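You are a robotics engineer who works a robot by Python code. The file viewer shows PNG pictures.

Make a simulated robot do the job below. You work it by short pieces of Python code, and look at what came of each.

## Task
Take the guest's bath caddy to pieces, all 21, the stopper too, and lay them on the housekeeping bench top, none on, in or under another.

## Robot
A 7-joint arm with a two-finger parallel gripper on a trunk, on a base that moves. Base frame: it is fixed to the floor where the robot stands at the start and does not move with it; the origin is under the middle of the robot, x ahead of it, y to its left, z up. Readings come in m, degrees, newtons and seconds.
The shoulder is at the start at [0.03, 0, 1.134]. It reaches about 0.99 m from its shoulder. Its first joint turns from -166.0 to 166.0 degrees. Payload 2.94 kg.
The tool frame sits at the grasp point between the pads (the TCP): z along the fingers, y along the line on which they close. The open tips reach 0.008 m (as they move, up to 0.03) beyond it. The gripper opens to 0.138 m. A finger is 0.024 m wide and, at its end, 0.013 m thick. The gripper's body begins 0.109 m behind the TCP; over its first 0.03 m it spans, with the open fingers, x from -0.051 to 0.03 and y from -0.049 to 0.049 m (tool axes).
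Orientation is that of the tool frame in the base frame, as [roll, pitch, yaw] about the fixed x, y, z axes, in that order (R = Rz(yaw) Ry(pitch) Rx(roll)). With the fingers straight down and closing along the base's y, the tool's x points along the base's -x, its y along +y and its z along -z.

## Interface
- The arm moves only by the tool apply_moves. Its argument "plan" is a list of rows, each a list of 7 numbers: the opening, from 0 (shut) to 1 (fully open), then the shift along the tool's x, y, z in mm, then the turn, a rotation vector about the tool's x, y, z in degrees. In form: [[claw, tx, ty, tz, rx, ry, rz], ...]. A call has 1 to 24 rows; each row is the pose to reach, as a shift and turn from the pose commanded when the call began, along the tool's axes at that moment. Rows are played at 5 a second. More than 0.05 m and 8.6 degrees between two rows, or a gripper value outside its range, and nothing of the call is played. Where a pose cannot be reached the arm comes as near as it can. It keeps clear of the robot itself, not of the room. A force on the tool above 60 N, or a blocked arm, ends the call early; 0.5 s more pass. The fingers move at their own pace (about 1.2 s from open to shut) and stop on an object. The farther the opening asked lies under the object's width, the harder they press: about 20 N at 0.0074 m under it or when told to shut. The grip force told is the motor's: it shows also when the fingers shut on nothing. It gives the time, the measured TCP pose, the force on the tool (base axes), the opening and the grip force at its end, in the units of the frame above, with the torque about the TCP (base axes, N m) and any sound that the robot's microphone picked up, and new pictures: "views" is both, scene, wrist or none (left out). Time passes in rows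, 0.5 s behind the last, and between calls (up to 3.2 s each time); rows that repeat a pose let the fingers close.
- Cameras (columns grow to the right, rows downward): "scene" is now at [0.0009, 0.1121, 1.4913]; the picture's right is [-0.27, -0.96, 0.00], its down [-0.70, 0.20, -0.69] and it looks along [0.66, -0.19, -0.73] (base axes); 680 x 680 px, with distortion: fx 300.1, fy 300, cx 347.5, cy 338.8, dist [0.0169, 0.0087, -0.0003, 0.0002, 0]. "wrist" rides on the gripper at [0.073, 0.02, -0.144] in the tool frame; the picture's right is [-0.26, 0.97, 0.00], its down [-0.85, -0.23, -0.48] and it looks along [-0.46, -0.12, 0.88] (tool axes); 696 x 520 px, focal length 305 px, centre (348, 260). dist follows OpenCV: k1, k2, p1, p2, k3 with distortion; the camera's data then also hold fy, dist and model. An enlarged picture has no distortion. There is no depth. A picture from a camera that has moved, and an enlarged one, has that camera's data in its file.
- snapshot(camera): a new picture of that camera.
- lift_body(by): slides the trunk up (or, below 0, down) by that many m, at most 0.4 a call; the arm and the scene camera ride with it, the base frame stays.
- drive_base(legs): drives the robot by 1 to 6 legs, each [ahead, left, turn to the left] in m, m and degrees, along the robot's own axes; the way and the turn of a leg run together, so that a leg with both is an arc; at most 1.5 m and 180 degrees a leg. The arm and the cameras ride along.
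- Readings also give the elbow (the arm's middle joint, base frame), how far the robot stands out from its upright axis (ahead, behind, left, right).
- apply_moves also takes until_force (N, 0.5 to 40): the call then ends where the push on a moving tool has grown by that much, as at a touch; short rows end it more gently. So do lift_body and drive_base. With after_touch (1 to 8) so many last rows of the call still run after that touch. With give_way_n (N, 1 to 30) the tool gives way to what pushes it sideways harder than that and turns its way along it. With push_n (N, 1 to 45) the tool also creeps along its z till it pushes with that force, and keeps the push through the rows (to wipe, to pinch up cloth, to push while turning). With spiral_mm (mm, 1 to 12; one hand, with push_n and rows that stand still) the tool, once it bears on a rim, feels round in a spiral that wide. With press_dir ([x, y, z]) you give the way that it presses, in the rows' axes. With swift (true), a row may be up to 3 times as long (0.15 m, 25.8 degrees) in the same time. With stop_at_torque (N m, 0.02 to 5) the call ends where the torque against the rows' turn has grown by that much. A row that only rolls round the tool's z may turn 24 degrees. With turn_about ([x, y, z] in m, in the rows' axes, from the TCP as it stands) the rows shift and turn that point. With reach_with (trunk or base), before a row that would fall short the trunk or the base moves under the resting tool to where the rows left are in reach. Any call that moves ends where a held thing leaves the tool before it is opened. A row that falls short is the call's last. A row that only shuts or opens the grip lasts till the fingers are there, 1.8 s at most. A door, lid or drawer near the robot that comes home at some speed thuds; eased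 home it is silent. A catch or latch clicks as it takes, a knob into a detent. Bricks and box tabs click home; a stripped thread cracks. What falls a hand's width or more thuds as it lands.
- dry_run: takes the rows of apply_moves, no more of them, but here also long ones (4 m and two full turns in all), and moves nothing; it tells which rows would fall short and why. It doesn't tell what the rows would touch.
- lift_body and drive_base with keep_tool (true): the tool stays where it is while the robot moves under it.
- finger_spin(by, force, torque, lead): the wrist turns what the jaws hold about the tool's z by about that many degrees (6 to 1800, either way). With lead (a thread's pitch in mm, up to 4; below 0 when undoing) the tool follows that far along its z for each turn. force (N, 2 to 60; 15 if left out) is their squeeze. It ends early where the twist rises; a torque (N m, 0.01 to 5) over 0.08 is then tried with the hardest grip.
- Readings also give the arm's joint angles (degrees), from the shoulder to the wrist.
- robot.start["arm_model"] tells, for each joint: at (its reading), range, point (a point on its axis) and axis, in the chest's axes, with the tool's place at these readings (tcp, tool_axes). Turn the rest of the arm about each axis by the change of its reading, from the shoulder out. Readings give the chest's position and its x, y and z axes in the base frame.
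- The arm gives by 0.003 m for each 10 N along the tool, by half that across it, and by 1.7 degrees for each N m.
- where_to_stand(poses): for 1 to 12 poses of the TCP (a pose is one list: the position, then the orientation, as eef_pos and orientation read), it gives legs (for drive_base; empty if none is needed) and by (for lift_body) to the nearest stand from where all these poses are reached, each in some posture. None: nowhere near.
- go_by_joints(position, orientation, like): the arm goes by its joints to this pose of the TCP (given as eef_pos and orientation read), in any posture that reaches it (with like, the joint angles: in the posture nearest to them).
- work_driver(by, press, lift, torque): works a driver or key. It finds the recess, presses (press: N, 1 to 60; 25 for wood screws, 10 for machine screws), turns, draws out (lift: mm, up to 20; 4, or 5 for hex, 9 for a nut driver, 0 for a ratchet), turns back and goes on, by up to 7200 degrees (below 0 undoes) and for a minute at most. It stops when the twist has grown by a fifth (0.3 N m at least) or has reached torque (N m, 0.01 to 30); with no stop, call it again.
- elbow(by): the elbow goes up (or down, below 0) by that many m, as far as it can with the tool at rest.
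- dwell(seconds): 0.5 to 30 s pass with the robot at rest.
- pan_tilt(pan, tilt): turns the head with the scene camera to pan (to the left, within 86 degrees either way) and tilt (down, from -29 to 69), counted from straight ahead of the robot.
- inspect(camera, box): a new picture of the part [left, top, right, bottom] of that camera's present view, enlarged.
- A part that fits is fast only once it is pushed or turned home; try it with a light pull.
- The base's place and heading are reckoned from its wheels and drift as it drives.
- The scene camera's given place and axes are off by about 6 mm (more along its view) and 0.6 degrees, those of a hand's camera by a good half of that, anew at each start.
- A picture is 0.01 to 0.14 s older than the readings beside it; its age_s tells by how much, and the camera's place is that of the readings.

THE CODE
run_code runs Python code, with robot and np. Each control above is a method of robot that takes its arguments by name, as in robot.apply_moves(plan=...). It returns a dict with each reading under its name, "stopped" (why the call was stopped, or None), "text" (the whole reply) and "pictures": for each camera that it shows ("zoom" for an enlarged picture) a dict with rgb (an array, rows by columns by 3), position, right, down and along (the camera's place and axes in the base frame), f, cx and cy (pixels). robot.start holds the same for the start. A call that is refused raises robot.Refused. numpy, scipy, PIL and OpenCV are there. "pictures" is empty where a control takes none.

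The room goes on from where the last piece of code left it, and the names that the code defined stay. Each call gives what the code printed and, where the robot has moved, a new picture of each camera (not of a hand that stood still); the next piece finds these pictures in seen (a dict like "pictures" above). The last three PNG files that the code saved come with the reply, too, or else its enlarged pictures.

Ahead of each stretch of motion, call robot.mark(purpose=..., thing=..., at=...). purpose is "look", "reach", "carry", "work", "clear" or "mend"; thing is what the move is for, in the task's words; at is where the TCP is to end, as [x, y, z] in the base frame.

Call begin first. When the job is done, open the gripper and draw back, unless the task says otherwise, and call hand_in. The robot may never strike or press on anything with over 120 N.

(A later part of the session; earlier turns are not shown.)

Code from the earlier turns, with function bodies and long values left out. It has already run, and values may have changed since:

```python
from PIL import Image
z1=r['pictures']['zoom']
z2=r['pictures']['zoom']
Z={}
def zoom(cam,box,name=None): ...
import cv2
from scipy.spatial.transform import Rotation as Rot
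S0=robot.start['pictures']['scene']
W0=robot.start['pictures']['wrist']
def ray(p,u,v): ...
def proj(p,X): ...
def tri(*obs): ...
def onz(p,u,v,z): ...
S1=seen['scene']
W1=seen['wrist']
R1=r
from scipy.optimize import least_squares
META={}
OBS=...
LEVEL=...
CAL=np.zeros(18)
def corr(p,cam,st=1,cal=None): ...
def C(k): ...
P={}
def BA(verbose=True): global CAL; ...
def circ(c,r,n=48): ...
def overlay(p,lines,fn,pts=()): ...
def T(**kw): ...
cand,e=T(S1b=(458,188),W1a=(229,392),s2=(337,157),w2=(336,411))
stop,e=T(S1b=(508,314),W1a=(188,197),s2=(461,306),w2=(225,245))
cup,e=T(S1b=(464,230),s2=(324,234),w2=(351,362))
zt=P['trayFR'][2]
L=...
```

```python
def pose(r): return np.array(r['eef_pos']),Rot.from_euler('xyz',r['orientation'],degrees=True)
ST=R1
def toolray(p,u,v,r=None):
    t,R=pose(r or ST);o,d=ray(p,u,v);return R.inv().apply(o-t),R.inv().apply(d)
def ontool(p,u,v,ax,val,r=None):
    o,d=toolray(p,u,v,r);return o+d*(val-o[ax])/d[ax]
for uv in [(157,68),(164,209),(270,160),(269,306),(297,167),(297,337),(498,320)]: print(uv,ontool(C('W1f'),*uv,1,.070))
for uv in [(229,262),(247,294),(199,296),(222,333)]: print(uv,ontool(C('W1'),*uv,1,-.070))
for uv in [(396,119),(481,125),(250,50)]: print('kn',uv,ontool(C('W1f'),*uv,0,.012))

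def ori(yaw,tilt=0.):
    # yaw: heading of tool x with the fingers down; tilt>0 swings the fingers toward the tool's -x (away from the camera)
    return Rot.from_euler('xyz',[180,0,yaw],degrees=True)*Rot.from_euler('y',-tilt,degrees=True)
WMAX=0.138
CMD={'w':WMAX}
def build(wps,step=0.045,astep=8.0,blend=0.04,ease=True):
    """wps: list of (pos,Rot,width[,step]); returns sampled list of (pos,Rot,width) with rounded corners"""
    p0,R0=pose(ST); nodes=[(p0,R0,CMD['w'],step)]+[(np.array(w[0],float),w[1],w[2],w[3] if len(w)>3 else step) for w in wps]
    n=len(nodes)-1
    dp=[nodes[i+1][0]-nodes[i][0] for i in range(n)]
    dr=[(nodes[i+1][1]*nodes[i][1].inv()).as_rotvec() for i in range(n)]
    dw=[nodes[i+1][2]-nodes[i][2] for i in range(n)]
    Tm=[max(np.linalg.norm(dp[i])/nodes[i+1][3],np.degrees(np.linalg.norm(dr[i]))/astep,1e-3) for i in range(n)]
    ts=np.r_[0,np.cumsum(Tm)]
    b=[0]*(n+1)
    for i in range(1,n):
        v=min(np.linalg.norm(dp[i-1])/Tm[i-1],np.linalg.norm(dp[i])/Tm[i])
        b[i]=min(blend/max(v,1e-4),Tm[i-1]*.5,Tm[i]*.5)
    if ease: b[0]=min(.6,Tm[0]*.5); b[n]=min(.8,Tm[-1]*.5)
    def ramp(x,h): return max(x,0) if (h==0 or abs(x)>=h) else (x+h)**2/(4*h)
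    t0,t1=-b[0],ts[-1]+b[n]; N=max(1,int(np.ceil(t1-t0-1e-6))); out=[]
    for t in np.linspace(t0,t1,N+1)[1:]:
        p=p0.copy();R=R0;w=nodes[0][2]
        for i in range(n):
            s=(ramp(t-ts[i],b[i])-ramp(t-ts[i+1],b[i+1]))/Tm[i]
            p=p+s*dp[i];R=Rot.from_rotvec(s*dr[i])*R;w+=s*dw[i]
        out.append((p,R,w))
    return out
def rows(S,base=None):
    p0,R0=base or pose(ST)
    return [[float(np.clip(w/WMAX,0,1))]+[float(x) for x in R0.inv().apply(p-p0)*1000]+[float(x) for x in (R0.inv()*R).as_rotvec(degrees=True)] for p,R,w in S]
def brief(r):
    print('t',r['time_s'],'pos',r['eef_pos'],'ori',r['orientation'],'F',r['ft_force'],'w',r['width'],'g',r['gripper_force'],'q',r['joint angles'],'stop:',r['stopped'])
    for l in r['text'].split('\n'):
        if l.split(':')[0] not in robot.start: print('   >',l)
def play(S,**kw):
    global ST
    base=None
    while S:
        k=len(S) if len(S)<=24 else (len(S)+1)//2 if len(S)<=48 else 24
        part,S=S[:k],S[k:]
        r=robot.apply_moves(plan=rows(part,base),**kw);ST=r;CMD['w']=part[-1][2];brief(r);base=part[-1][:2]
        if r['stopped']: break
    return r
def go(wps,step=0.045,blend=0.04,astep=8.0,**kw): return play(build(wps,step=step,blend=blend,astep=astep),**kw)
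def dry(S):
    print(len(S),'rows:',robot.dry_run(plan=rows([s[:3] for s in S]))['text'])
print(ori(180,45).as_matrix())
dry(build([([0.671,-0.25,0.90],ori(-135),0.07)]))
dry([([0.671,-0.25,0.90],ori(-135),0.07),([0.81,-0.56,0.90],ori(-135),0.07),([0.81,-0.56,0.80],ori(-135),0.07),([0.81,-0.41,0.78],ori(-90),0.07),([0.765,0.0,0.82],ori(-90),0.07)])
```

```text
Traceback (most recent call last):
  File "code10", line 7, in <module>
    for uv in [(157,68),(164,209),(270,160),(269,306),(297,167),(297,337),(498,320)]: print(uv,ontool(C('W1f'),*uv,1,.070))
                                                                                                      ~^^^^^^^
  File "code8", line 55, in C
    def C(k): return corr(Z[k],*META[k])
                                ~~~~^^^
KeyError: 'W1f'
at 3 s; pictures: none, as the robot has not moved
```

```python
META['W1f']=('w',1)
ZR={}
def zoom(cam,box,name=None):
    r=robot.inspect(camera=cam,box=[int(round(b)) for b in box]); z=r['pictures']['zoom']
    if name: Z[name]=z; META[name]=(cam[0],1); ZR[name]=ST
    return z
for uv in [(157,68),(164,209),(270,160),(269,306),(297,167),(297,337),(498,320)]: print(uv,ontool(C('W1f'),*uv,1,.070))
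for uv in [(229,262),(247,294),(199,296),(222,333)]: print(uv,ontool(C('W1'),*uv,1,-.070))
for uv in [(396,119),(481,125),(250,50)]: print('kn',uv,ontool(C('W1f'),*uv,0,.012))

def ori(yaw,tilt=0.):
    # yaw: heading of tool x with the fingers down; tilt>0 swings the fingers toward the tool's -x (away from the camera)
    return Rot.from_euler('xyz',[180,0,yaw],degrees=True)*Rot.from_euler('y',-tilt,degrees=True)
WMAX=0.138
CMD={'w':WMAX}
def build(wps,step=0.045,astep=8.0,blend=0.04,ease=True):
    p0,R0=pose(ST); nodes=[(p0,R0,CMD['w'],step)]+[(np.array(w[0],float),w[1],w[2],w[3] if len(w)>3 else step) for w in wps]
    n=len(nodes)-1
    dp=[nodes[i+1][0]-nodes[i][0] for i in range(n)]
    dr=[(nodes[i+1][1]*nodes[i][1].inv()).as_rotvec() for i in range(n)]
    dw=[nodes[i+1][2]-nodes[i][2] for i in range(n)]
    Tm=[max(np.linalg.norm(dp[i])/nodes[i+1][3],np.degrees(np.linalg.norm(dr[i]))/astep,1e-3) for i in range(n)]
    ts=np.r_[0,np.cumsum(Tm)]
    b=[0]*(n+1)
    for i in range(1,n):
        v=min(np.linalg.norm(dp[i-1])/Tm[i-1],np.linalg.norm(dp[i])/Tm[i])
        b[i]=min(blend/max(v,1e-4),Tm[i-1]*.5,Tm[i]*.5)
    if ease: b[0]=min(.6,Tm[0]*.5); b[n]=min(.8,Tm[-1]*.5)
    def ramp(x,h): return max(x,0) if (h==0 or abs(x)>=h) else (x+h)**2/(4*h)
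    t0,t1=-b[0],ts[-1]+b[n]; N=max(1,int(np.ceil(t1-t0-1e-6))); out=[]
    for t in np.linspace(t0,t1,N+1)[1:]:
        p=p0.copy();R=R0;w=nodes[0][2]
        for i in range(n):
            s=(ramp(t-ts[i],b[i])-ramp(t-ts[i+1],b[i+1]))/Tm[i]
            p=p+s*dp[i];R=Rot.from_rotvec(s*dr[i])*R;w+=s*dw[i]
        out.append((p,R,w))
    return out
def rows(S,base=None):
    p0,R0=base or pose(ST)
    return [[float(np.clip(w/WMAX,0,1))]+[float(x) for x in R0.inv().apply(np.array(p)-p0)*1000]+[float(x) for x in (R0.inv()*R).as_rotvec(degrees=True)] for p,R,w in S]
def brief(r):
    print('t',r['time_s'],'pos',r['eef_pos'],'ori',r['orientation'],'F',r['ft_force'],'w',r['width'],'g',r['gripper_force'],'q',r['joint angles'],'stop:',r['stopped'])
    for l in r['text'].split('\n'):
        if l.split(':')[0] not in robot.start: print('   >',l)
def play(S,**kw):
    global ST
    base=None
    while S:
        k=len(S) if len(S)<=24 else (len(S)+1)//2 if len(S)<=48 else 24
        part,S=S[:k],S[k:]
        r=robot.apply_moves(plan=rows(part,base),**kw);ST=r;CMD['w']=part[-1][2];brief(r);base=part[-1][:2]
        if r['stopped']: break
    return r
def go(wps,step=0.045,blend=0.04,astep=8.0,**kw): return play(build(wps,step=step,blend=blend,astep=astep),**kw)
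def dry(S):
    print(len(S),'rows:',robot.dry_run(plan=rows([s[:3] for s in S]))['text'])
print(ori(180,45).as_matrix())
dry(build([([0.671,-0.25,0.90],ori(-135),0.07)]))
dry([([0.671,-0.25,0.90],ori(-135),0.07),([0.81,-0.56,0.90],ori(-135),0.07),([0.81,-0.56,0.80],ori(-135),0.07),([0.81,-0.41,0.78],ori(-90),0.07),([0.765,0.0,0.82],ori(-90),0.07)])
```

```text
(157, 68) [0.0117 0.07   0.0052]
(164, 209) [-0.0116  0.07    0.0065]
(270, 160) [ 0.0114  0.07   -0.0289]
(269, 306) [-0.0089  0.07   -0.0279]
(297, 167) [ 0.0132  0.07   -0.0351]
(297, 337) [-0.0091  0.07   -0.0349]
(498, 320) [ 0.0135  0.07   -0.0679]
(229, 262) [ 0.0082 -0.07    0.014 ]
(247, 294) [-0.016  -0.07    0.0154]
(199, 296) [ 0.0106 -0.07   -0.0234]
(222, 333) [-0.0132 -0.07   -0.0231]
kn (396, 119) [ 0.012   0.0845 -0.0273]
kn (481, 125) [ 0.012   0.0899 -0.0332]
kn (250, 50) [0.012  0.0816 0.0026]
[[-0.7071  0.      0.7071]
 [ 0.      1.     -0.    ]
 [-0.7071  0.     -0.7071]]
8 rows: every row is in reach
5 rows: every row is in reach
at 3 s; pictures: scene, wrist
```

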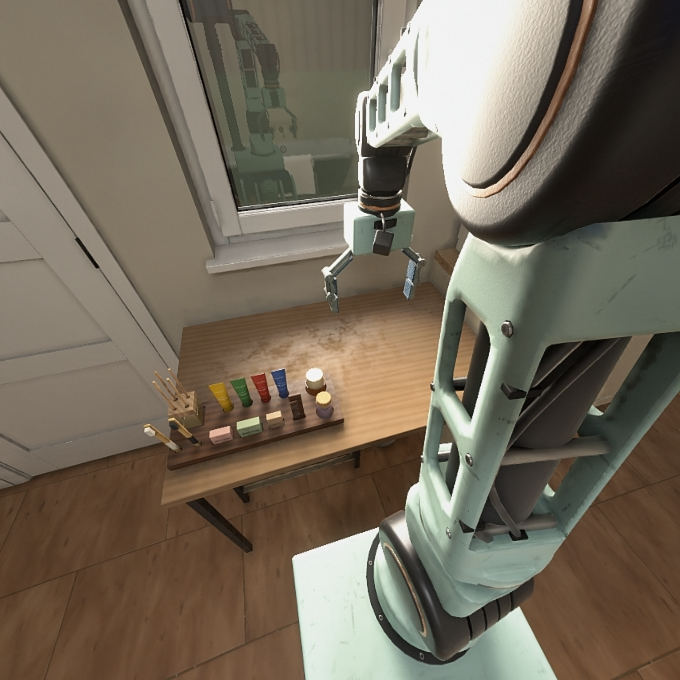

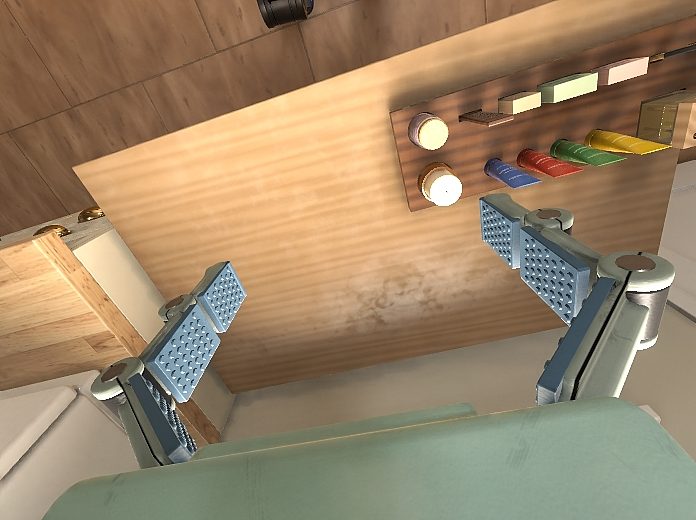

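```python
robot.mark(purpose='reach',thing='candle',at=[0.671,-0.25,0.84])
r=go([([0.671,-0.25,0.90],ori(-135),0.068)])
zoom('wrist',[0,0,696,520],'W2'); zoom('wrist',[240,120,560,360],'W2a'); zoom('scene',[255,300,375,430],'S2a')
L=[circ(cand,.023),circ(cup,.028),circ(stop,.019)]
overlay(C('W2'),L,'o1.png',pts=list(P.values()));overlay(C('W2a'),[],'o2.png');overlay(C('S2a'),[],'o3.png')
```

```text
t 5.4 pos [0.6722, -0.2489, 0.8997] ori [-179.9, -0.2, -135.0] F [0.0, -0.5, -0.3] w 0.0676 g 0.1 q [-11.2, 34.5, -4.1, 104.2, 3.2, 41.7, -39.2] stop: None
   > joints allow a turn about the tool's z of: [260.0, -180.0]
at 5 s; pictures: scene, wrist, o1.png, o2.png, o3.png
```

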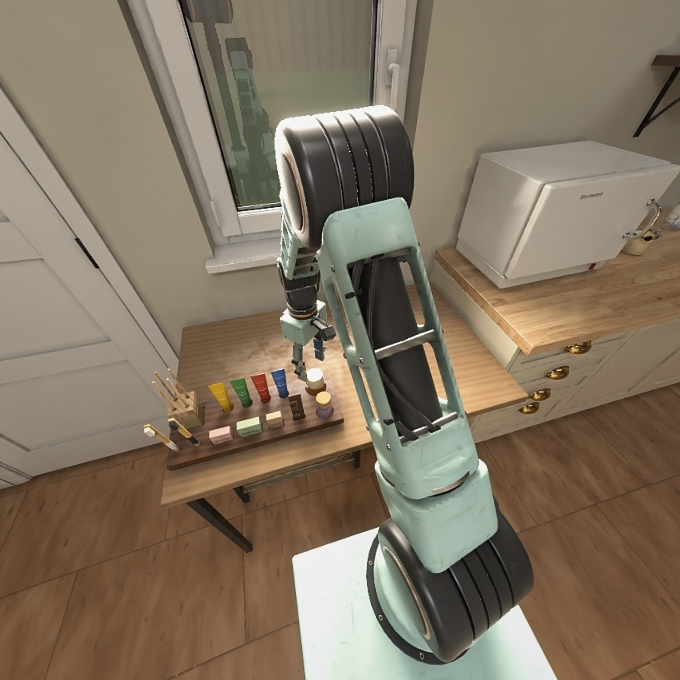

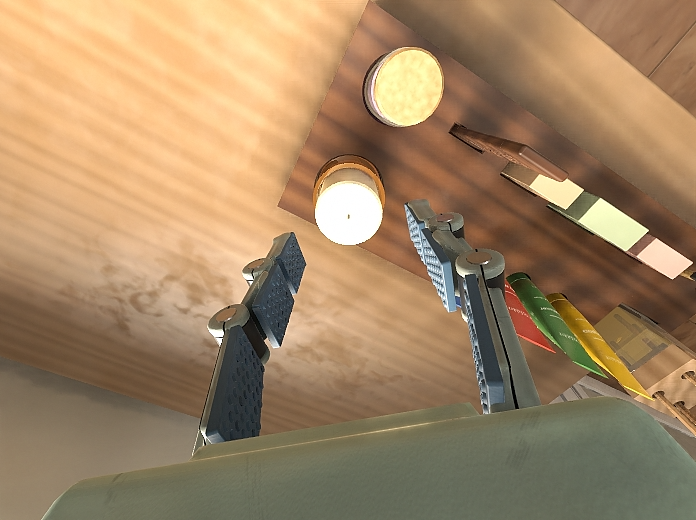

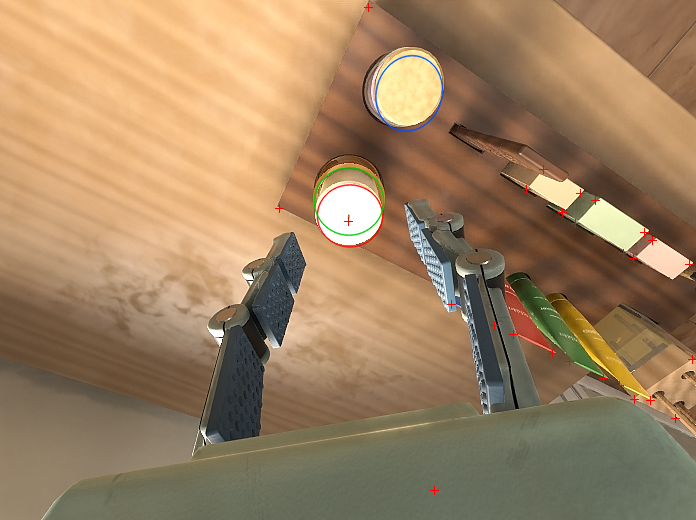

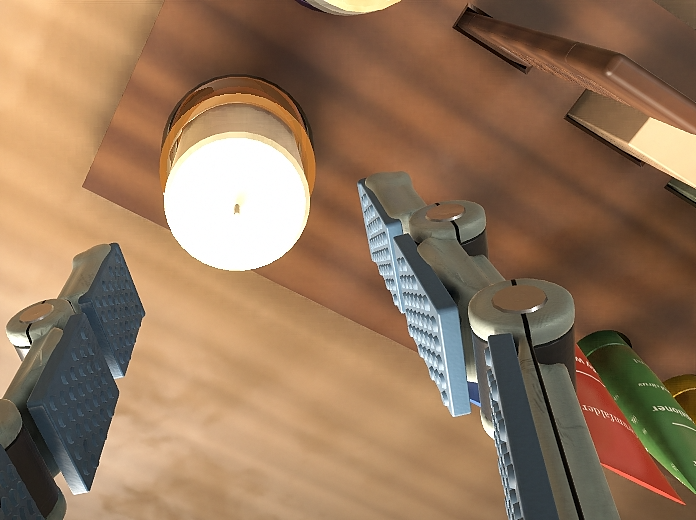

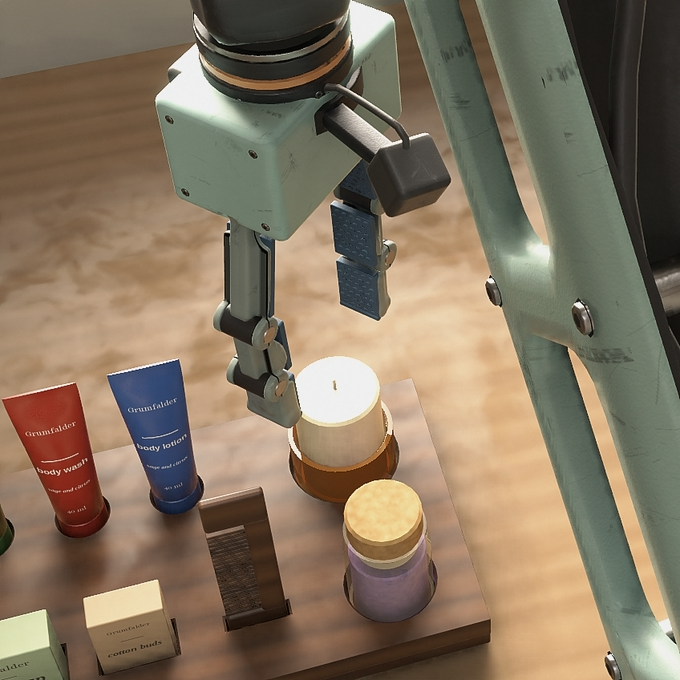

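```python
zoom('wrist',[490,150,696,305],'W2b'); zoom('wrist',[510,290,696,430],'W2c'); zoom('wrist',[330,0,520,142],'W2d')
```

```text
at 5 s; pictures: 030_zoom.png, 031_zoom.png, 032_zoom.png
```

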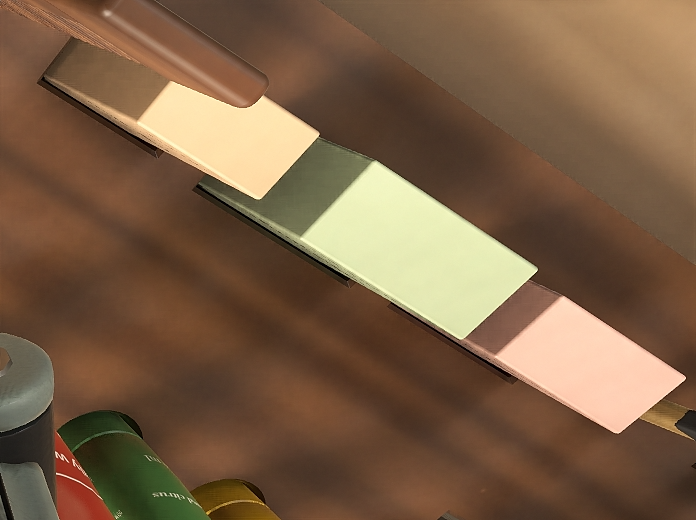

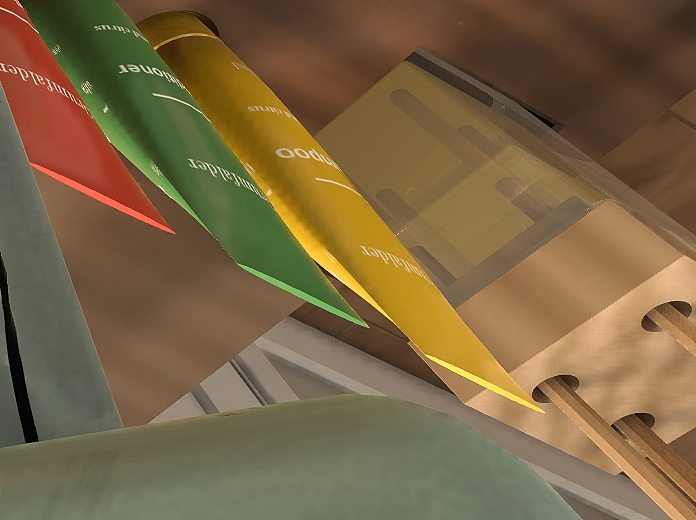

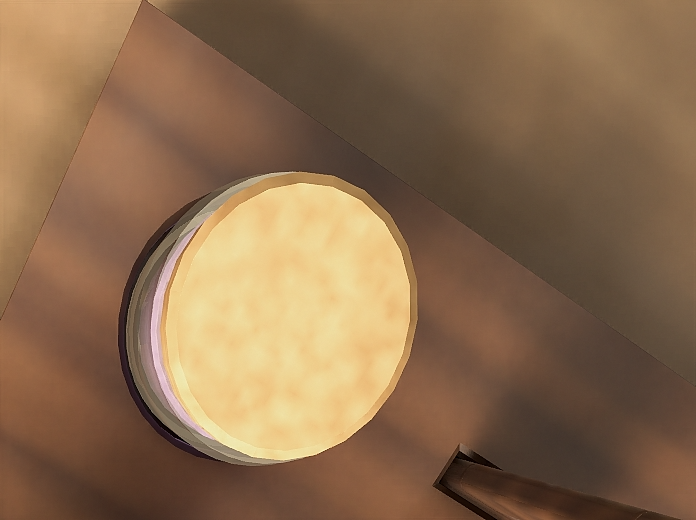

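```python
def add(k,**kw):
    for n,uv in kw.items(): OBS.setdefault(n,{})[k]=uv
add('W2a',trayBR=(82,186),wick=(237,212))
add('W2d',trayFR=(144,0))
add('W2b',budsBL=(260,199),budsFL=(319,134),budsBR=(136,121),soapBR=(301,237),soapFR=(375,160),soapFL=(538,269),soapBL=(463,339),pinkBR=(494,355),pinkFR=(561,295),pinkFL=(686,378),pinkBL=(618,433))
add('W2c',redL=(175,234),greenL=(369,327),greenR=(240,266),yelL=(545,412),yelR=(427,355),capBR=(465,404))
ZR.update(W1f=R1,W1=R1,S1g=R1,w2=robot.start)
FOBS=[('W1f',1,1,(157,66)),('W1f',-1,1,(164,209)),('w2',-1,-1,(158,299)),('w2',1,-1,(76,131)),
('W2a',1,1,(358,182)),('W2a',-1,1,(370,251)),('W2a',1,-1,(118,244)),('W2a',-1,-1,(145,313)),
('S1g',1,-1,(545,476)),('S1g',-1,-1,(516,436)),('S2a',1,-1,(379,320)),('S2a',-1,-1,(341,303))]
TIP={}
def BA(verbose=True):
    global CAL
    names=[n for n in OBS if len(OBS[n])>1]; X0=np.array([tri(*[(C(k),*uv) for k,uv in OBS[n].items()])[0] for n in names])
    sig=np.r_[.004,.004,.007,[np.radians(.45)]*3,.0022,.0022,.004,[np.radians(.27)]*3,.005,.005,.0005,np.radians([.08,.08,.5])]
    used=sorted({k for n in names for k in OBS[n]})
    idx={k:[i for i,n in enumerate(names) if k in OBS[n]] for k in used}
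    uv={k:np.array([OBS[names[i]][k] for i in idx[k]],float) for k in used}
    ws=sorted({round(ZR[o[0]]['width'],3) for o in FOBS}); m=18+2+len(ws)
    def f(x):
        cal=x[:18];X=x[m:].reshape(-1,3);res=[cal/sig,[(x[18]-.0117)/.0005,x[19]/.001,(x[m-1]-.0078)/.0007]]
        for k in used:
            p=corr(Z[k],*META[k],cal=cal); s=np.hypot(0.8,p['f']*(0.0007 if META[k][0]=='s' else 0.0012))
            res.append(((np.atleast_2d(proj(p,X[idx[k]]))-uv[k])/s).ravel())
        for L in LEVEL:
            z=np.array([X[names.index(n),2] for n in L]);res.append((z-z.mean())/0.0005)
        for k,sx,sy,u in FOBS:
            t,R=pose(ZR[k]);w=ZR[k]['width'];p=corr(Z[k],META[k][0],1,cal=cal)
            res.append((proj(p,t+R.apply([sx*x[18],sy*(w/2+x[19]),x[20+ws.index(round(w,3))]]))-u)/1.5)
        return np.concatenate(res)
    s=least_squares(f,np.r_[CAL,.0117,0,[.02]*len(ws),X0.ravel()],x_scale=0.01)
    CAL=s.x[:18];X=s.x[m:].reshape(-1,3); cov=np.linalg.inv(s.jac.T@s.jac); sd=np.sqrt(np.diag(cov))
    for i,n in enumerate(names): P[n]=X[i]
    print('rms',np.sqrt(np.mean(s.fun**2)),'max',np.abs(s.fun).max(),'finger res',s.fun[-2*len(FOBS):].round(1))
    print('pad',s.x[18:20],'tips',dict(zip(ws,s.x[20:m].round(4))))
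    for a,l in((0,'scene'),(6,'wrist'),(12,'odo')): print(l,CAL[a:a+3]*1000,np.degrees(CAL[a+3:a+6]),'sd',sd[a:a+3]*1000,np.degrees(sd[a+3:a+6]))
    if verbose:
        for i,n in enumerate(names): print(n,X[i],(sd[m+3*i:m+3+3*i]*1000).round(1),tri(*[(C(k),*u) for k,u in OBS[n].items()])[1])
BA()
cand,e=T(S1b=(458,188),W1a=(229,392),s2=(337,157),w2=(336,411),W2a=(237,201));print('candle',cand,e)
stop,e=T(S1b=(508,314),W1a=(188,197),s2=(461,306),w2=(225,245),W2d=(293,316));print('stopper',stop,e)
cup=np.r_[cand[:2],cand[2]-0.034]; zt=P['trayFR'][2]
L=[circ(cand,.023),circ(cup,.028),circ(stop-[0,0,.001],.019),circ([*stop[:2],zt],.024),circ([*cand[:2],zt],.030),circ(stop-[0,0,.014],.019)]
overlay(C('S2a'),L,'o1.png');overlay(C('W2a'),L,'o2.png');overlay(C('s2'),L,'o3.png')
```

```text
rms 0.7337804882652713 max 5.720645222654109 finger res [-0.6 -2.1  0.4 -2.6  0.2 -0.2 -1.1  2.8 -1.1  0.6  0.3  5.7  1.1 -1.7  0.7 -1.  -0.3  0.5  1.1  0.4 -0.   1.5  0.3  1.4]
pad [0.0118 0.0003] tips {0.068: np.float64(0.0307), 0.138: np.float64(0.0078)}
scene [ 7.1594 -2.5689 -0.9213] [ 1.0922 -0.6631 -0.2899] sd [1.2041 1.2912 1.0944] [0.0994 0.0931 0.059 ]
wrist [-2.7002 -1.3874 -0.4536] [-0.1845 -0.2427 -0.45  ] sd [0.2517 0.3742 0.999 ] [0.0535 0.0675 0.0622]
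odo [-2.358  -3.3772 -0.5037] [-0.0387  0.131   0.1022] sd [0.7107 1.2819 0.4516] [0.0704 0.0529 0.0892]
trayFR [ 0.553  -0.3066  0.7851] [0.4 0.3 1.2] [1.1, 0.3, 0.7, 1.8, 0.1]
trayBR [ 0.7127 -0.3012  0.7853] [0.7 0.4 1.4] [0.8, 0.3, 0.7]
trayFL [0.5386 0.1221 0.7854] [0.8 0.9 1.3] [0.6, 0.5, 0.3]
wick [ 0.6691 -0.2538  0.852 ] [0.6 0.3 1.3] [0.4, 0.2, 0.3, 0.1, 0.5]
blueL [ 0.6694 -0.1451  0.8929] [0.6 0.5 1.1] [0.2, 0.4, 0.3, 0.1]
blueR [ 0.6703 -0.1797  0.8929] [0.6 0.5 1.1] [0.3, 0.1, 0.1, 0.4]
redL [ 0.6678 -0.0951  0.8928] [0.4 0.5 1. ] [0.1, 0.4, 0.1, 0.5, 0.3]
redR [ 0.6687 -0.1295  0.8929] [0.5 0.5 1.1] [0.2, 0.4, 0.2, 0.3]
greenL [ 0.666  -0.0456  0.8929] [0.4 0.6 1. ] [0.3, 0.5, 0.2, 0.2, 0.1]
greenR [ 0.667  -0.0798  0.8932] [0.4 0.5 1. ] [0.7, 0.3, 0.4, 0.2, 0.6]
yelL [0.6643 0.0044 0.8929] [0.5 0.6 1. ] [0.4, 0.4, 0.1, 0.3, 0.2]
yelR [ 0.6653 -0.03    0.8931] [0.5 0.6 1. ] [1.0, 0.7, 0.2, 0.2, 0.3]
pinkBL [0.5872 0.0208 0.8175] [0.4 0.7 1. ] [0.7, 0.6, 0.3, 0.0, 0.1]
pinkBR [ 0.5887 -0.0257  0.817 ] [0.4 0.6 1. ] [0.7, 0.4, 0.3, 0.3, 0.2]
pinkFR [ 0.5704 -0.0268  0.8174] [0.4 0.6 1. ] [0.3, 0.3, 0.4, 0.2]
pinkFL [0.5689 0.02   0.8176] [0.4 0.7 1. ] [0.4, 0.5, 0.7, 0.2]
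soapBL [ 0.5901 -0.0433  0.8232] [0.4 0.6 1.1] [0.4, 0.3, 0.2, 0.1]
soapBR [ 0.5919 -0.0969  0.823 ] [0.4 0.6 1.1] [0.4, 0.2, 0.2, 0.0]
soapFR [ 0.5716 -0.0977  0.823 ] [0.4 0.6 1.2] [0.1, 0.3, 0.1]
soapFL [ 0.5698 -0.0439  0.8228] [0.4 0.7 1.1] [0.1, 0.3, 0.2]
budsBL [ 0.5907 -0.1155  0.8273] [0.4 0.5 1.1] [0.3, 0.3, 0.2, 0.2, 0.1]
budsBR [ 0.5919 -0.1511  0.8268] [0.4 0.5 1.1] [0.6, 0.3, 0.6, 0.6, 0.2]
budsFR [ 0.5756 -0.1517  0.8274] [0.6 0.5 1.3] [0.1, 0.5, 0.6]
budsFL [ 0.5745 -0.116   0.8273] [0.4 0.5 1.1] [0.1, 0.6, 0.4, 0.3]
reedBL [0.6664 0.0904 0.971 ] [1.1 0.8 1.3] [0.3, 0.5, 0.2]
reedBR [0.6677 0.063  0.9711] [1.1 0.7 1.3] [0.5, 0.6, 0.1]
reedFL [0.6393 0.0894 0.971 ] [1.1 0.8 1.3] [0.3, 0.6, 0.2]
reedFR [0.6403 0.0618 0.971 ] [1.1 0.7 1.3] [0.3, 0.6, 0.3]
capBL [0.6817 0.1053 0.8602] [1.  0.8 1.2] [0.2, 0.2]
capBR [0.6846 0.0502 0.8599] [0.5 0.7 1. ] [0.9, 0.6, 0.3, 0.5]
capFR [0.6282 0.0474 0.8601] [0.9 0.8 1.2] [0.6, 0.6]
capFL [0.6263 0.104  0.86  ] [0.9 0.8 1.2] [0.1, 0.1]
benchFL [0.4747 0.1348 0.7569] [1.9 1.9 4.3] [1.7, 1.8, 2.2]
benchBL [1.0676 0.1535 0.7569] [6.1 2.4 4.4] [1.7, 3.1, 1.5]
benchBR [ 1.0997 -0.818   0.7569] [5.8 4.4 4.4] [3.2, 3.2]
candle [ 0.6689 -0.2534  0.844 ] [0.9, 0.2, 0.6, 0.6, 1.1]
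stopper [ 0.5871 -0.2621  0.849 ] [0.4, 0.2, 0.7, 0.2, 1.1]
at 5 s; pictures: o1.png, o2.png, o3.png
```

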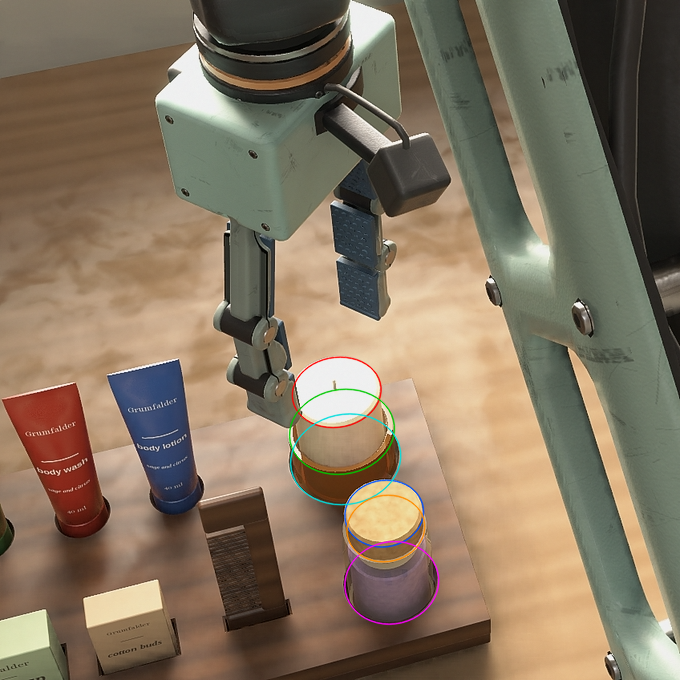

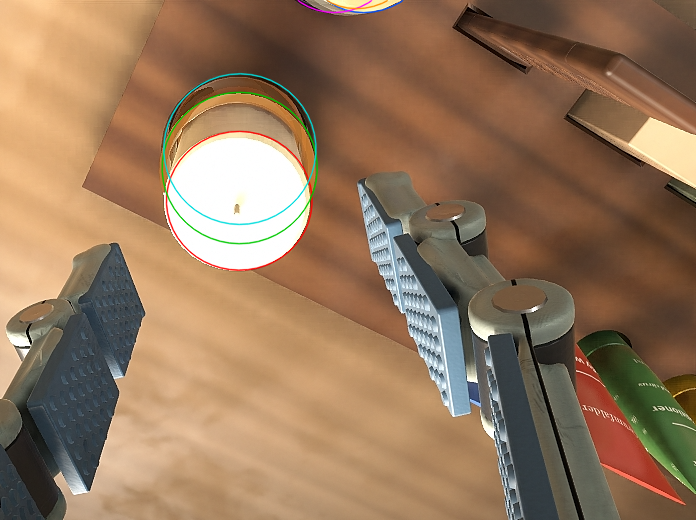

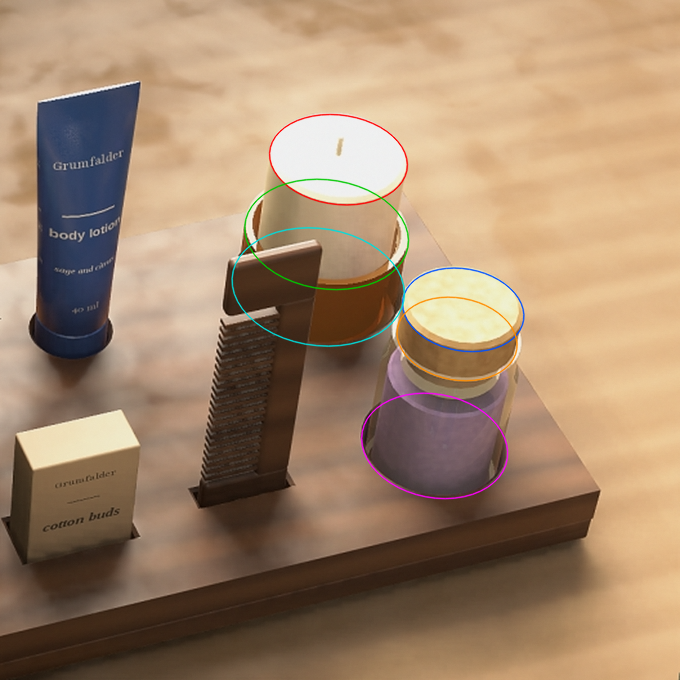

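```python
def grasp(p,R,w_open,w_close,step=0.025,hold=3,via=(),**kw):
    S=build(list(via)+[(p,R,w_open,step)])
    S+= [(S[-1][0],S[-1][1],w_open)]*0+[(S[-1][0],S[-1][1],w_close)]*hold
    return play(S,**kw)
Rc=ori(-135)
r=grasp([0.669,-0.2535,0.851],Rc,0.066,0.038)
if r['stopped'] is None and 0.040<r['width']<0.050:
    robot.mark(purpose='carry',thing='candle',at=[0.81,-0.56,0.84])
    r=go([([0.669,-0.2535,0.935],Rc,0.038,0.03),([0.81,-0.56,0.91],Rc,0.038),([0.81,-0.56,0.858],Rc,0.038,0.03)],blend=0.03)
    zoom('wrist',[240,130,480,310],'W3a')
```

```text
t 7.7 pos [0.6686, -0.2539, 0.8509] ori [179.6, 0.2, -134.9] F [-0.5, 0.6, 0.9] w 0.046 g 19.5 q [-9.6, 39.4, -3.0, 105.6, 3.9, 35.2, -40.5] stop: None
   > mean force: [-0.04, -0.34, -0.37]
   > joints allow a turn about the tool's z of: [260.0, -180.0]
t 11.0 pos [0.809, -0.5611, 0.8601] ori [-179.9, 0.0, -135.0] F [0.1, 0.2, -1.3] w 0.046 g 19.6 q [19.5, 63.7, -4.8, 53.8, 4.8, 62.5, -68.4] stop: None
   > joints allow a turn about the tool's z of: [260.0, -120.0]
at 11 s; pictures: scene, wrist, 035_zoom.png
```

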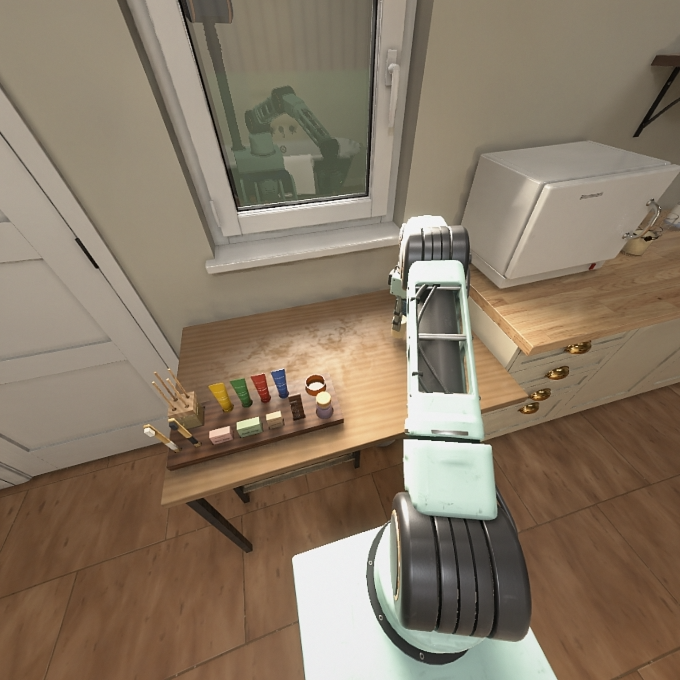

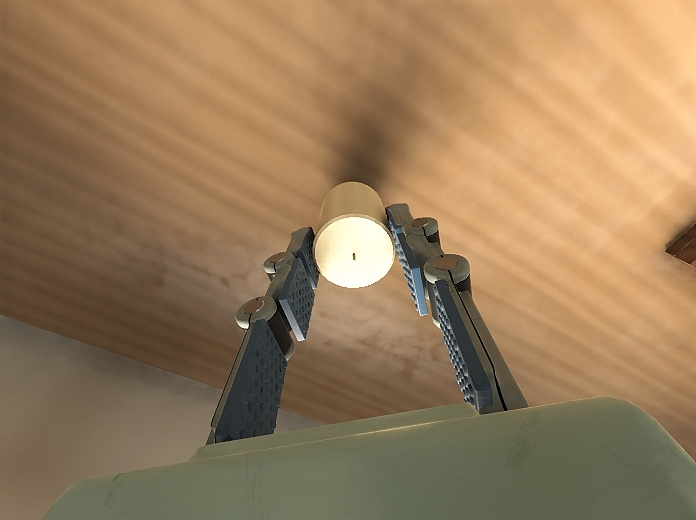

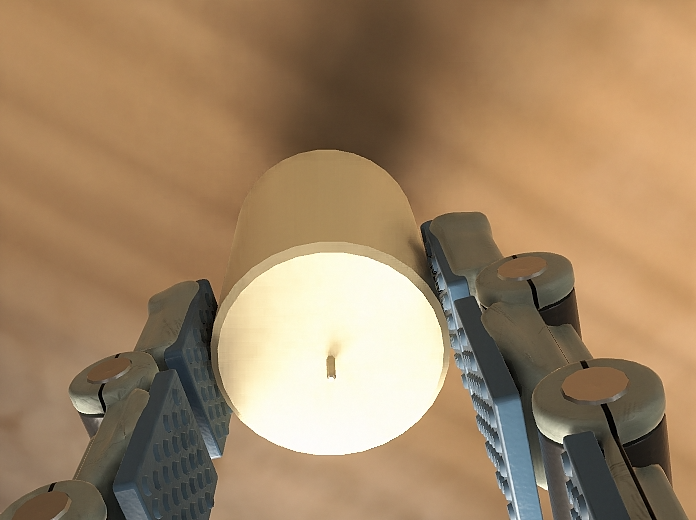

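```python
def tcirc(c,rad,r=None):
    t,R=pose(r or ST); return t+R.apply(circ(c,rad))
print(ontool(C('W3a'),332,377,2,-0.001))
for zb in (0.007,0.008,0.06,0.065,0.07,0.075,0.08):
    uv=proj(C('W3a'),tcirc([0,0,zb],.023)); print(zb,uv[:,1].min(),uv[:,1].max(),uv[:,0].min(),uv[:,0].max())
zoom('scene',[285,365,350,430],'S3a'); zoom('scene',[160,420,230,490],'S3b')
for uv in [(620,427),(619,442),(619,451)]:
    o,d=ray(C('S1b'),*uv); print(o+d*(P['trayFR'][0]-o[0])/d[0])
```

```text
[-0.0023  0.0001 -0.001 ]
0.007 233.28898602379724 446.9083026532138 208.959725700386 447.29476939302094
0.008 231.43050736036471 444.24469477738194 209.53719493565833 446.6428664590972
0.06 156.66148720852146 334.0462327783652 233.11996767121207 420.1456559303649
0.065 151.18547366743653 325.7352997897775 234.87445985943924 418.1854458962673
0.07 145.93372094309396 317.7329654229819 236.56066058569348 416.30163340204484
0.075 140.89272913792885 310.02235481158345 238.18248097451948 414.48983752417007
0.08 136.0500605832695 302.58780140554353 239.7435390861553 412.7460060148831
[ 0.553  -0.3059  0.7853]
[ 0.553  -0.3052  0.7713]
[ 0.553  -0.3051  0.7627]
at 11 s; pictures: 037_zoom.png, 038_zoom.png
```

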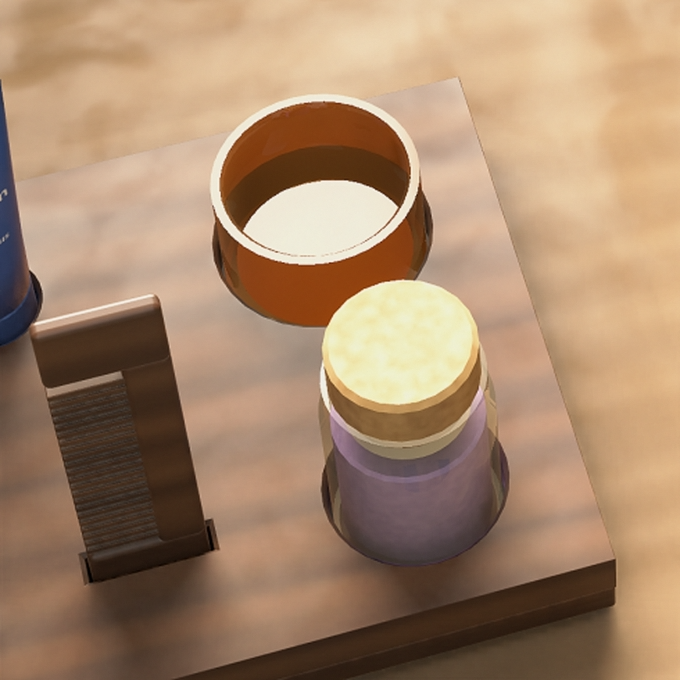

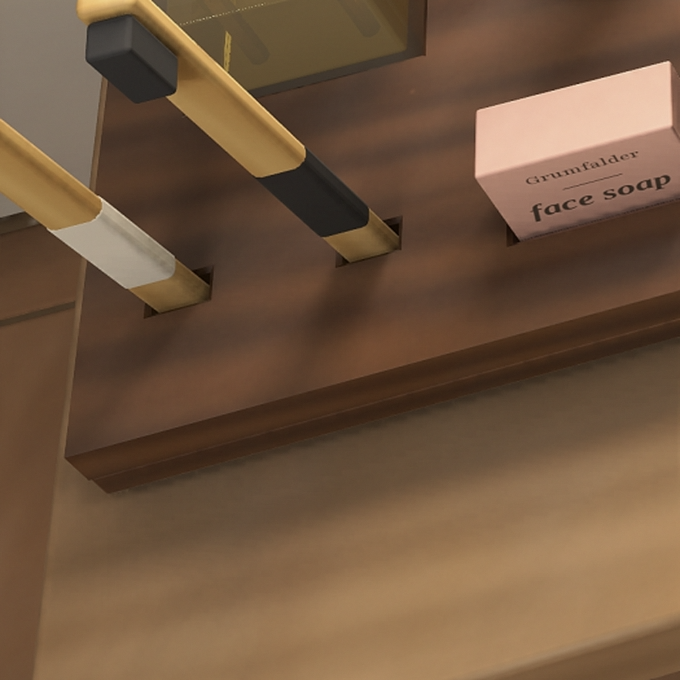

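```python
def touch(z_exp,margin=0.005,over=0.008,fine=0.002,force=2.5,xy=None,R=None):
    p,R0=pose(ST); R=R or R0; S=[]; z=p[2]; q=np.array(p[:2] if xy is None else xy)
    while z>z_exp-over and len(S)<24:
        z-= 0.005 if z-0.005>=z_exp+margin else fine
        S.append((np.r_[q,z],R,CMD['w']))
    return play(S,until_force=force)
r=touch(0.836,margin=0.007,over=0.014)
print(r['text'])
```

```text
t 13.7 pos [0.8107, -0.562, 0.8327] ori [-180.0, 0.0, -135.0] F [-0.3, 0.0, 0.6] w 0.046 g 19.0 q [19.6, 66.5, -4.6, 53.0, 4.8, 60.6, -68.4] stop: stopped in row 11: the force on the tool changed by as much as was asked; the commanded pose now lies on the row's line, as far along as the tool got
   > joints allow a turn about the tool's z of: [260.0, -120.0]
   > stopped in row 11: the force on the tool changed by as much as was asked; the commanded pose now lies on the row's line, as far along as the tool got
time_s: 13.7
eef_pos: [0.8107, -0.562, 0.8327]
orientation: [-180.0, 0.0, -135.0]
ft_force: [-0.3, 0.0, 0.6]
wrist_torque: [0.0, 0.02, 0.03]
width: 0.046
gripper_force: 19.0
joint angles: [19.6, 66.5, -4.6, 53.0, 4.8, 60.6, -68.4]
elbow: [0.5111, -0.4358, 1.2472]
joints allow a turn about the tool's z of: [260.0, -120.0]
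trunk travel left (down, up): [-0.354, 0.1]
robot x, y, heading: [0.1617, -0.3225, 0.7]
stands out: [0.703, 0.283, 0.283, 0.301]
chest position: [0.1591, -0.3205, 1.1343]
chest axes: [[1.0, 0.008, 0.0], [-0.008, 1.0, 0.0], [0.0, 0.0, 1.0]]
head pan, tilt: [-15.9, 46.5]
stopped in row 11: the force on the tool changed by as much as was asked; the commanded pose now lies on the row's line, as far along as the tool got
at 14 s; pictures: scene, wrist
```

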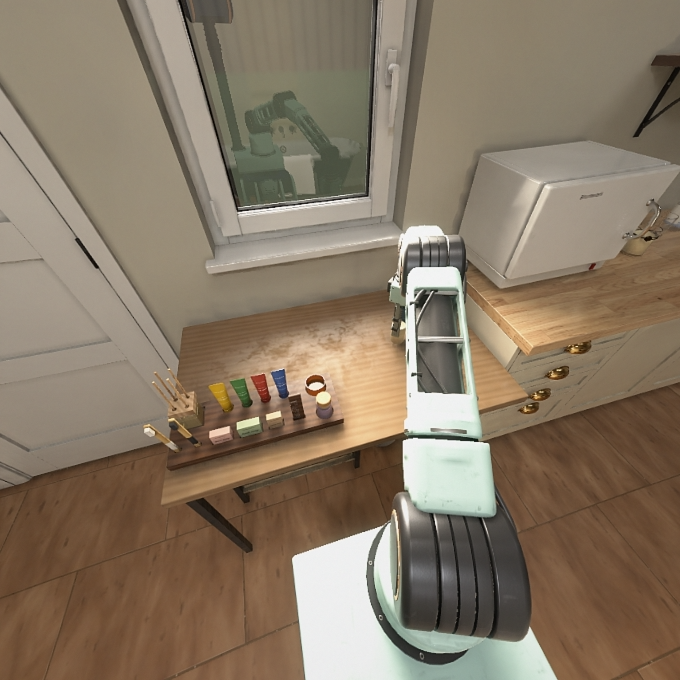

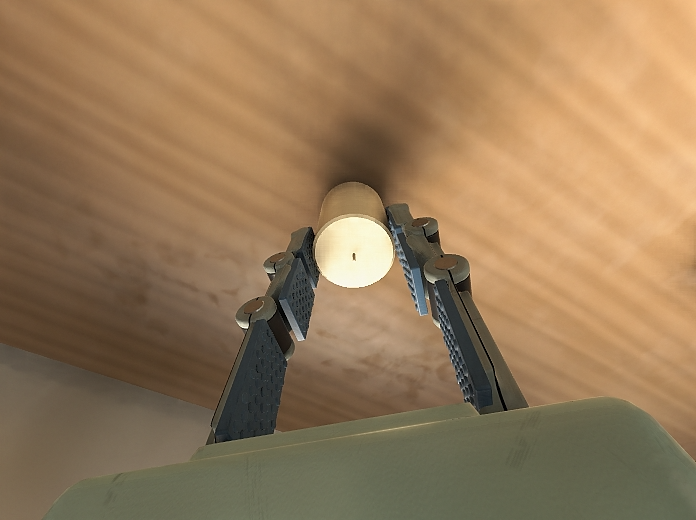

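```python
def brief(r):
    print('t',r['time_s'],'pos',r['eef_pos'],'ori',r['orientation'],'F',r.get('mean force',r['ft_force']),'w',r['width'],'g',r['gripper_force'],'q',r['joint angles'],'stop:',(r['stopped'] or '')[:110])
    for l in r['text'].split('\n'):
        if l.split(':')[0] not in robot.start and not l.startswith(('joints allow','mean force','stopped in')): print('   >',l)
def release(w,thing,up,hold=2,d=None):
    p,R=pose(ST); d=np.array([0,0,1.]) if d is None else np.array(d)
    robot.mark(purpose='clear',thing=thing,at=[float(x) for x in p+up*d])
    CMD['w']=w
    S=[(p,R,w)]*hold+build([(p+up*d,R,w,0.035)])
    return play(S)
print('cup',onz(C('S3a'),316,179,0.811))
r=release(0.068,'candle',0.06)
robot.mark(purpose='reach',thing='candle cup',at=[0.6695,-0.253,0.821])
r=grasp([0.6695,-0.253,0.821],Rc,0.076,0.048,via=[([0.6695,-0.253,0.905],Rc,0.076)])
zoom('wrist',[240,130,480,310],'W4a')
```

```text
cup [ 0.6693 -0.2532  0.811 ]
t 15.7 pos [0.8089, -0.5602, 0.8936] ori [-179.9, 0.0, -135.0] F [-0.2, 0.4, 0.3] w 0.068 g 0.1 q [19.6, 61.0, -4.5, 53.5, 4.3, 65.5, -68.1] stop: 
t 20.0 pos [0.6718, -0.253, 0.8187] ori [-179.7, -0.3, -135.0] F [-0.06, 0.13, 0.3] w 0.0561 g 19.4 q [-10.3, 43.7, -3.4, 104.6, 3.8, 31.7, -39.8] stop:
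at 20 s; pictures: scene, wrist, 043_zoom.png
```

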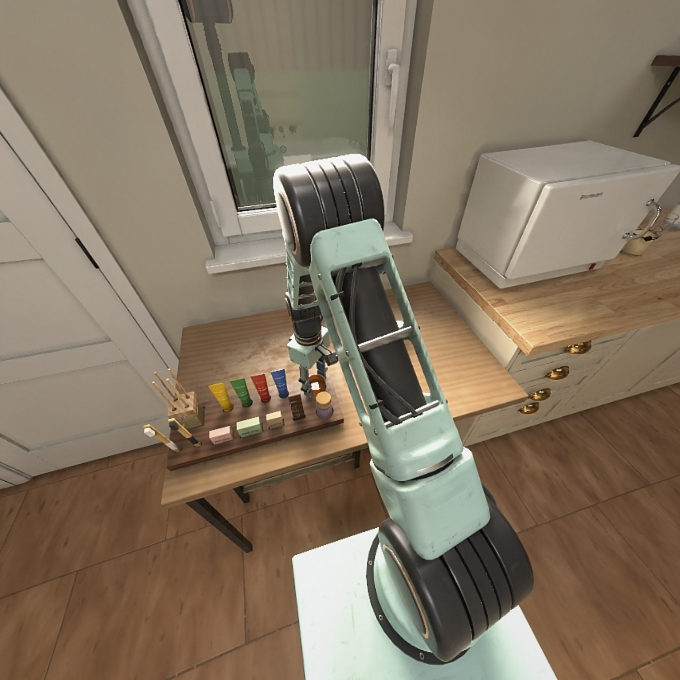

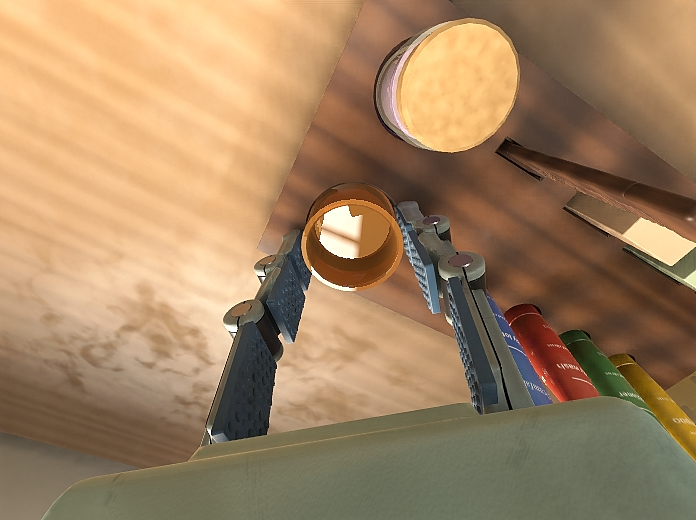

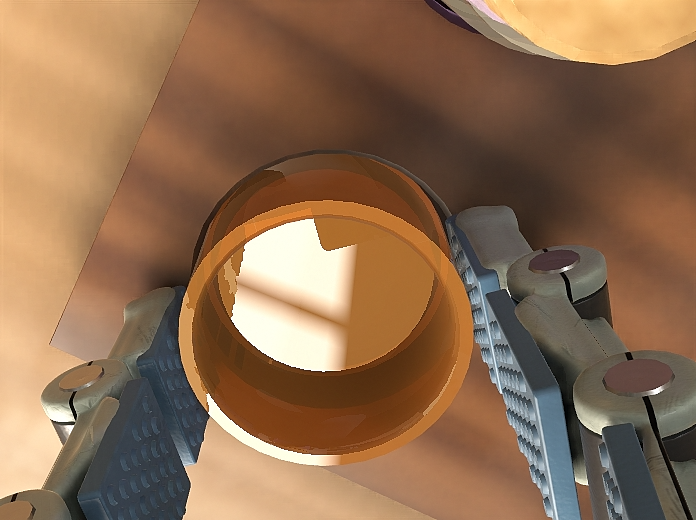

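```python
Rx_=ori(-90)
def carry(thing,xy,z_exp,R,zlift,zover=None,pre=0.012,lift_step=0.025,first=0.02,blend=0.03,via=()):
    p,R0=pose(ST); w=CMD['w']
    robot.mark(purpose='carry',thing=thing,at=[float(xy[0]),float(xy[1]),float(z_exp)])
    zover=zover or zlift
    wps=[(p+[0,0,first],R0,w,0.014)] if first else []
    if zlift>p[2]+first+0.002: wps+=[([p[0],p[1],zlift],R0,w,lift_step)]
    return go(wps+list(via)+[([*xy,zover],R,w),([*xy,z_exp+pre],R,w,0.03)],blend=blend)
r=carry('candle cup',(0.81,-0.475),0.809,Rx_,0.885,0.87)
if not r['stopped'] and r['width']>0.053: r=touch(0.809)
```

```text
t 23.1 pos [0.8078, -0.4759, 0.8198] ori [-179.7, 0.3, -90.3] F [0.0, -0.2, -0.3] w 0.0561 g 19.5 q [18.0, 62.4, 6.4, 64.0, -6.6, 53.8, -100.3] stop: 
t 25.3 pos [0.8086, -0.4758, 0.8055] ori [-179.7, 0.3, -89.8] F [0.4, 0.5, 0.1] w 0.0561 g 19.1 q [18.0, 64.0, 6.5, 63.4, -6.9, 52.8, -100.7] stop: stopped in row 8: the force on the tool changed by as much as was asked; the commanded pose now lies on the ro
at 25 s; pictures: scene, wrist
```

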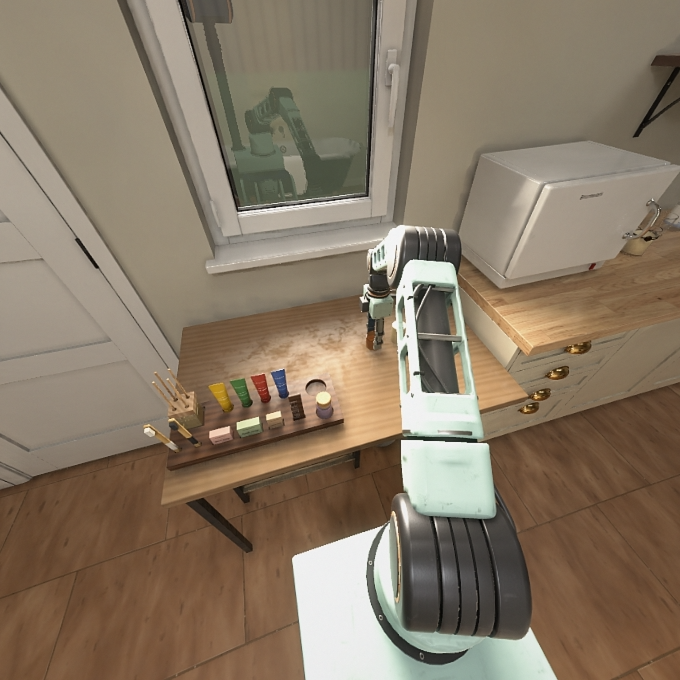

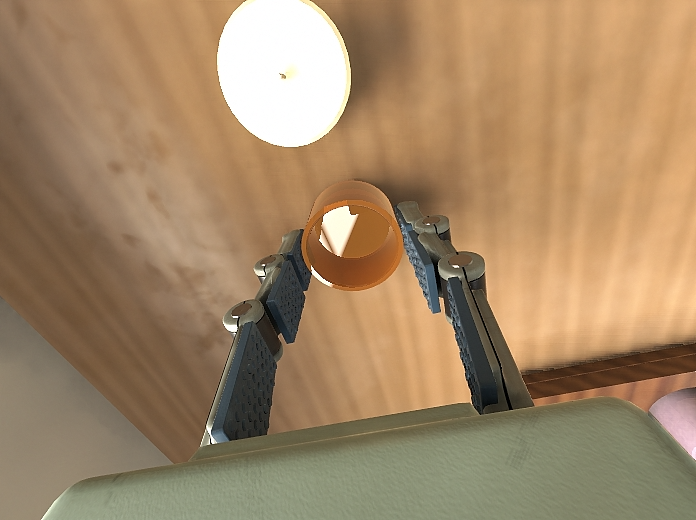

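```python
def release_go(w,thing,up,nxt,at,wps,hold=2,d=None,**kw):
    # open, rise clear; then on to the next thing
    r=release(w,thing,up,hold,d)
    robot.mark(purpose='reach',thing=nxt,at=[float(x) for x in at])
    return go(wps,**kw)
r=release_go(0.074,'candle cup',0.065,'stopper',[0.587,-0.262,0.868],[([0.74,-0.41,0.912],Rx_,0.066),([0.5875,-0.262,0.915],Rx_,0.056),([0.5875,-0.262,0.895],Rx_,0.056,0.025)])
zoom('wrist',[240,130,480,310],'W5a'); zoom('scene',[280,350,360,430],'S5a')
L=[circ(stop-[0,0,.001],.019),circ([*stop[:2],zt],.024),circ(stop-[0,0,.014],.019)]
def padlines(r=None,zt_=0.030):
    r=r or ST; t,R=pose(r); w=r['width']/2
    return [t+R.apply([[.012,s*w,zt_-.035],[.012,s*w,zt_],[-.012,s*w,zt_],[-.012,s*w,zt_-.035]]) for s in (1,-1)]
overlay(C('W5a'),L+padlines(),'o1.png');overlay(C('S5a'),L+padlines(),'o2.png')
```

```text
t 27.1 pos [0.8074, -0.4749, 0.87] ori [-179.7, 0.3, -89.8] F [0.9, -0.8, 0.3] w 0.0744 g 0.1 q [18.4, 57.7, 7.1, 64.4, -6.7, 58.1, -100.7] stop: 
t 29.4 pos [0.5912, -0.2602, 0.8953] ori [179.8, -0.3, -90.5] F [1.1, -0.5, 0.3] w 0.0565 g 0.1 q [-0.2, 26.1, 9.2, 121.4, -7.9, 33.3, -74.0] stop:
at 29 s; pictures: scene, wrist, o1.png, o2.png
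```

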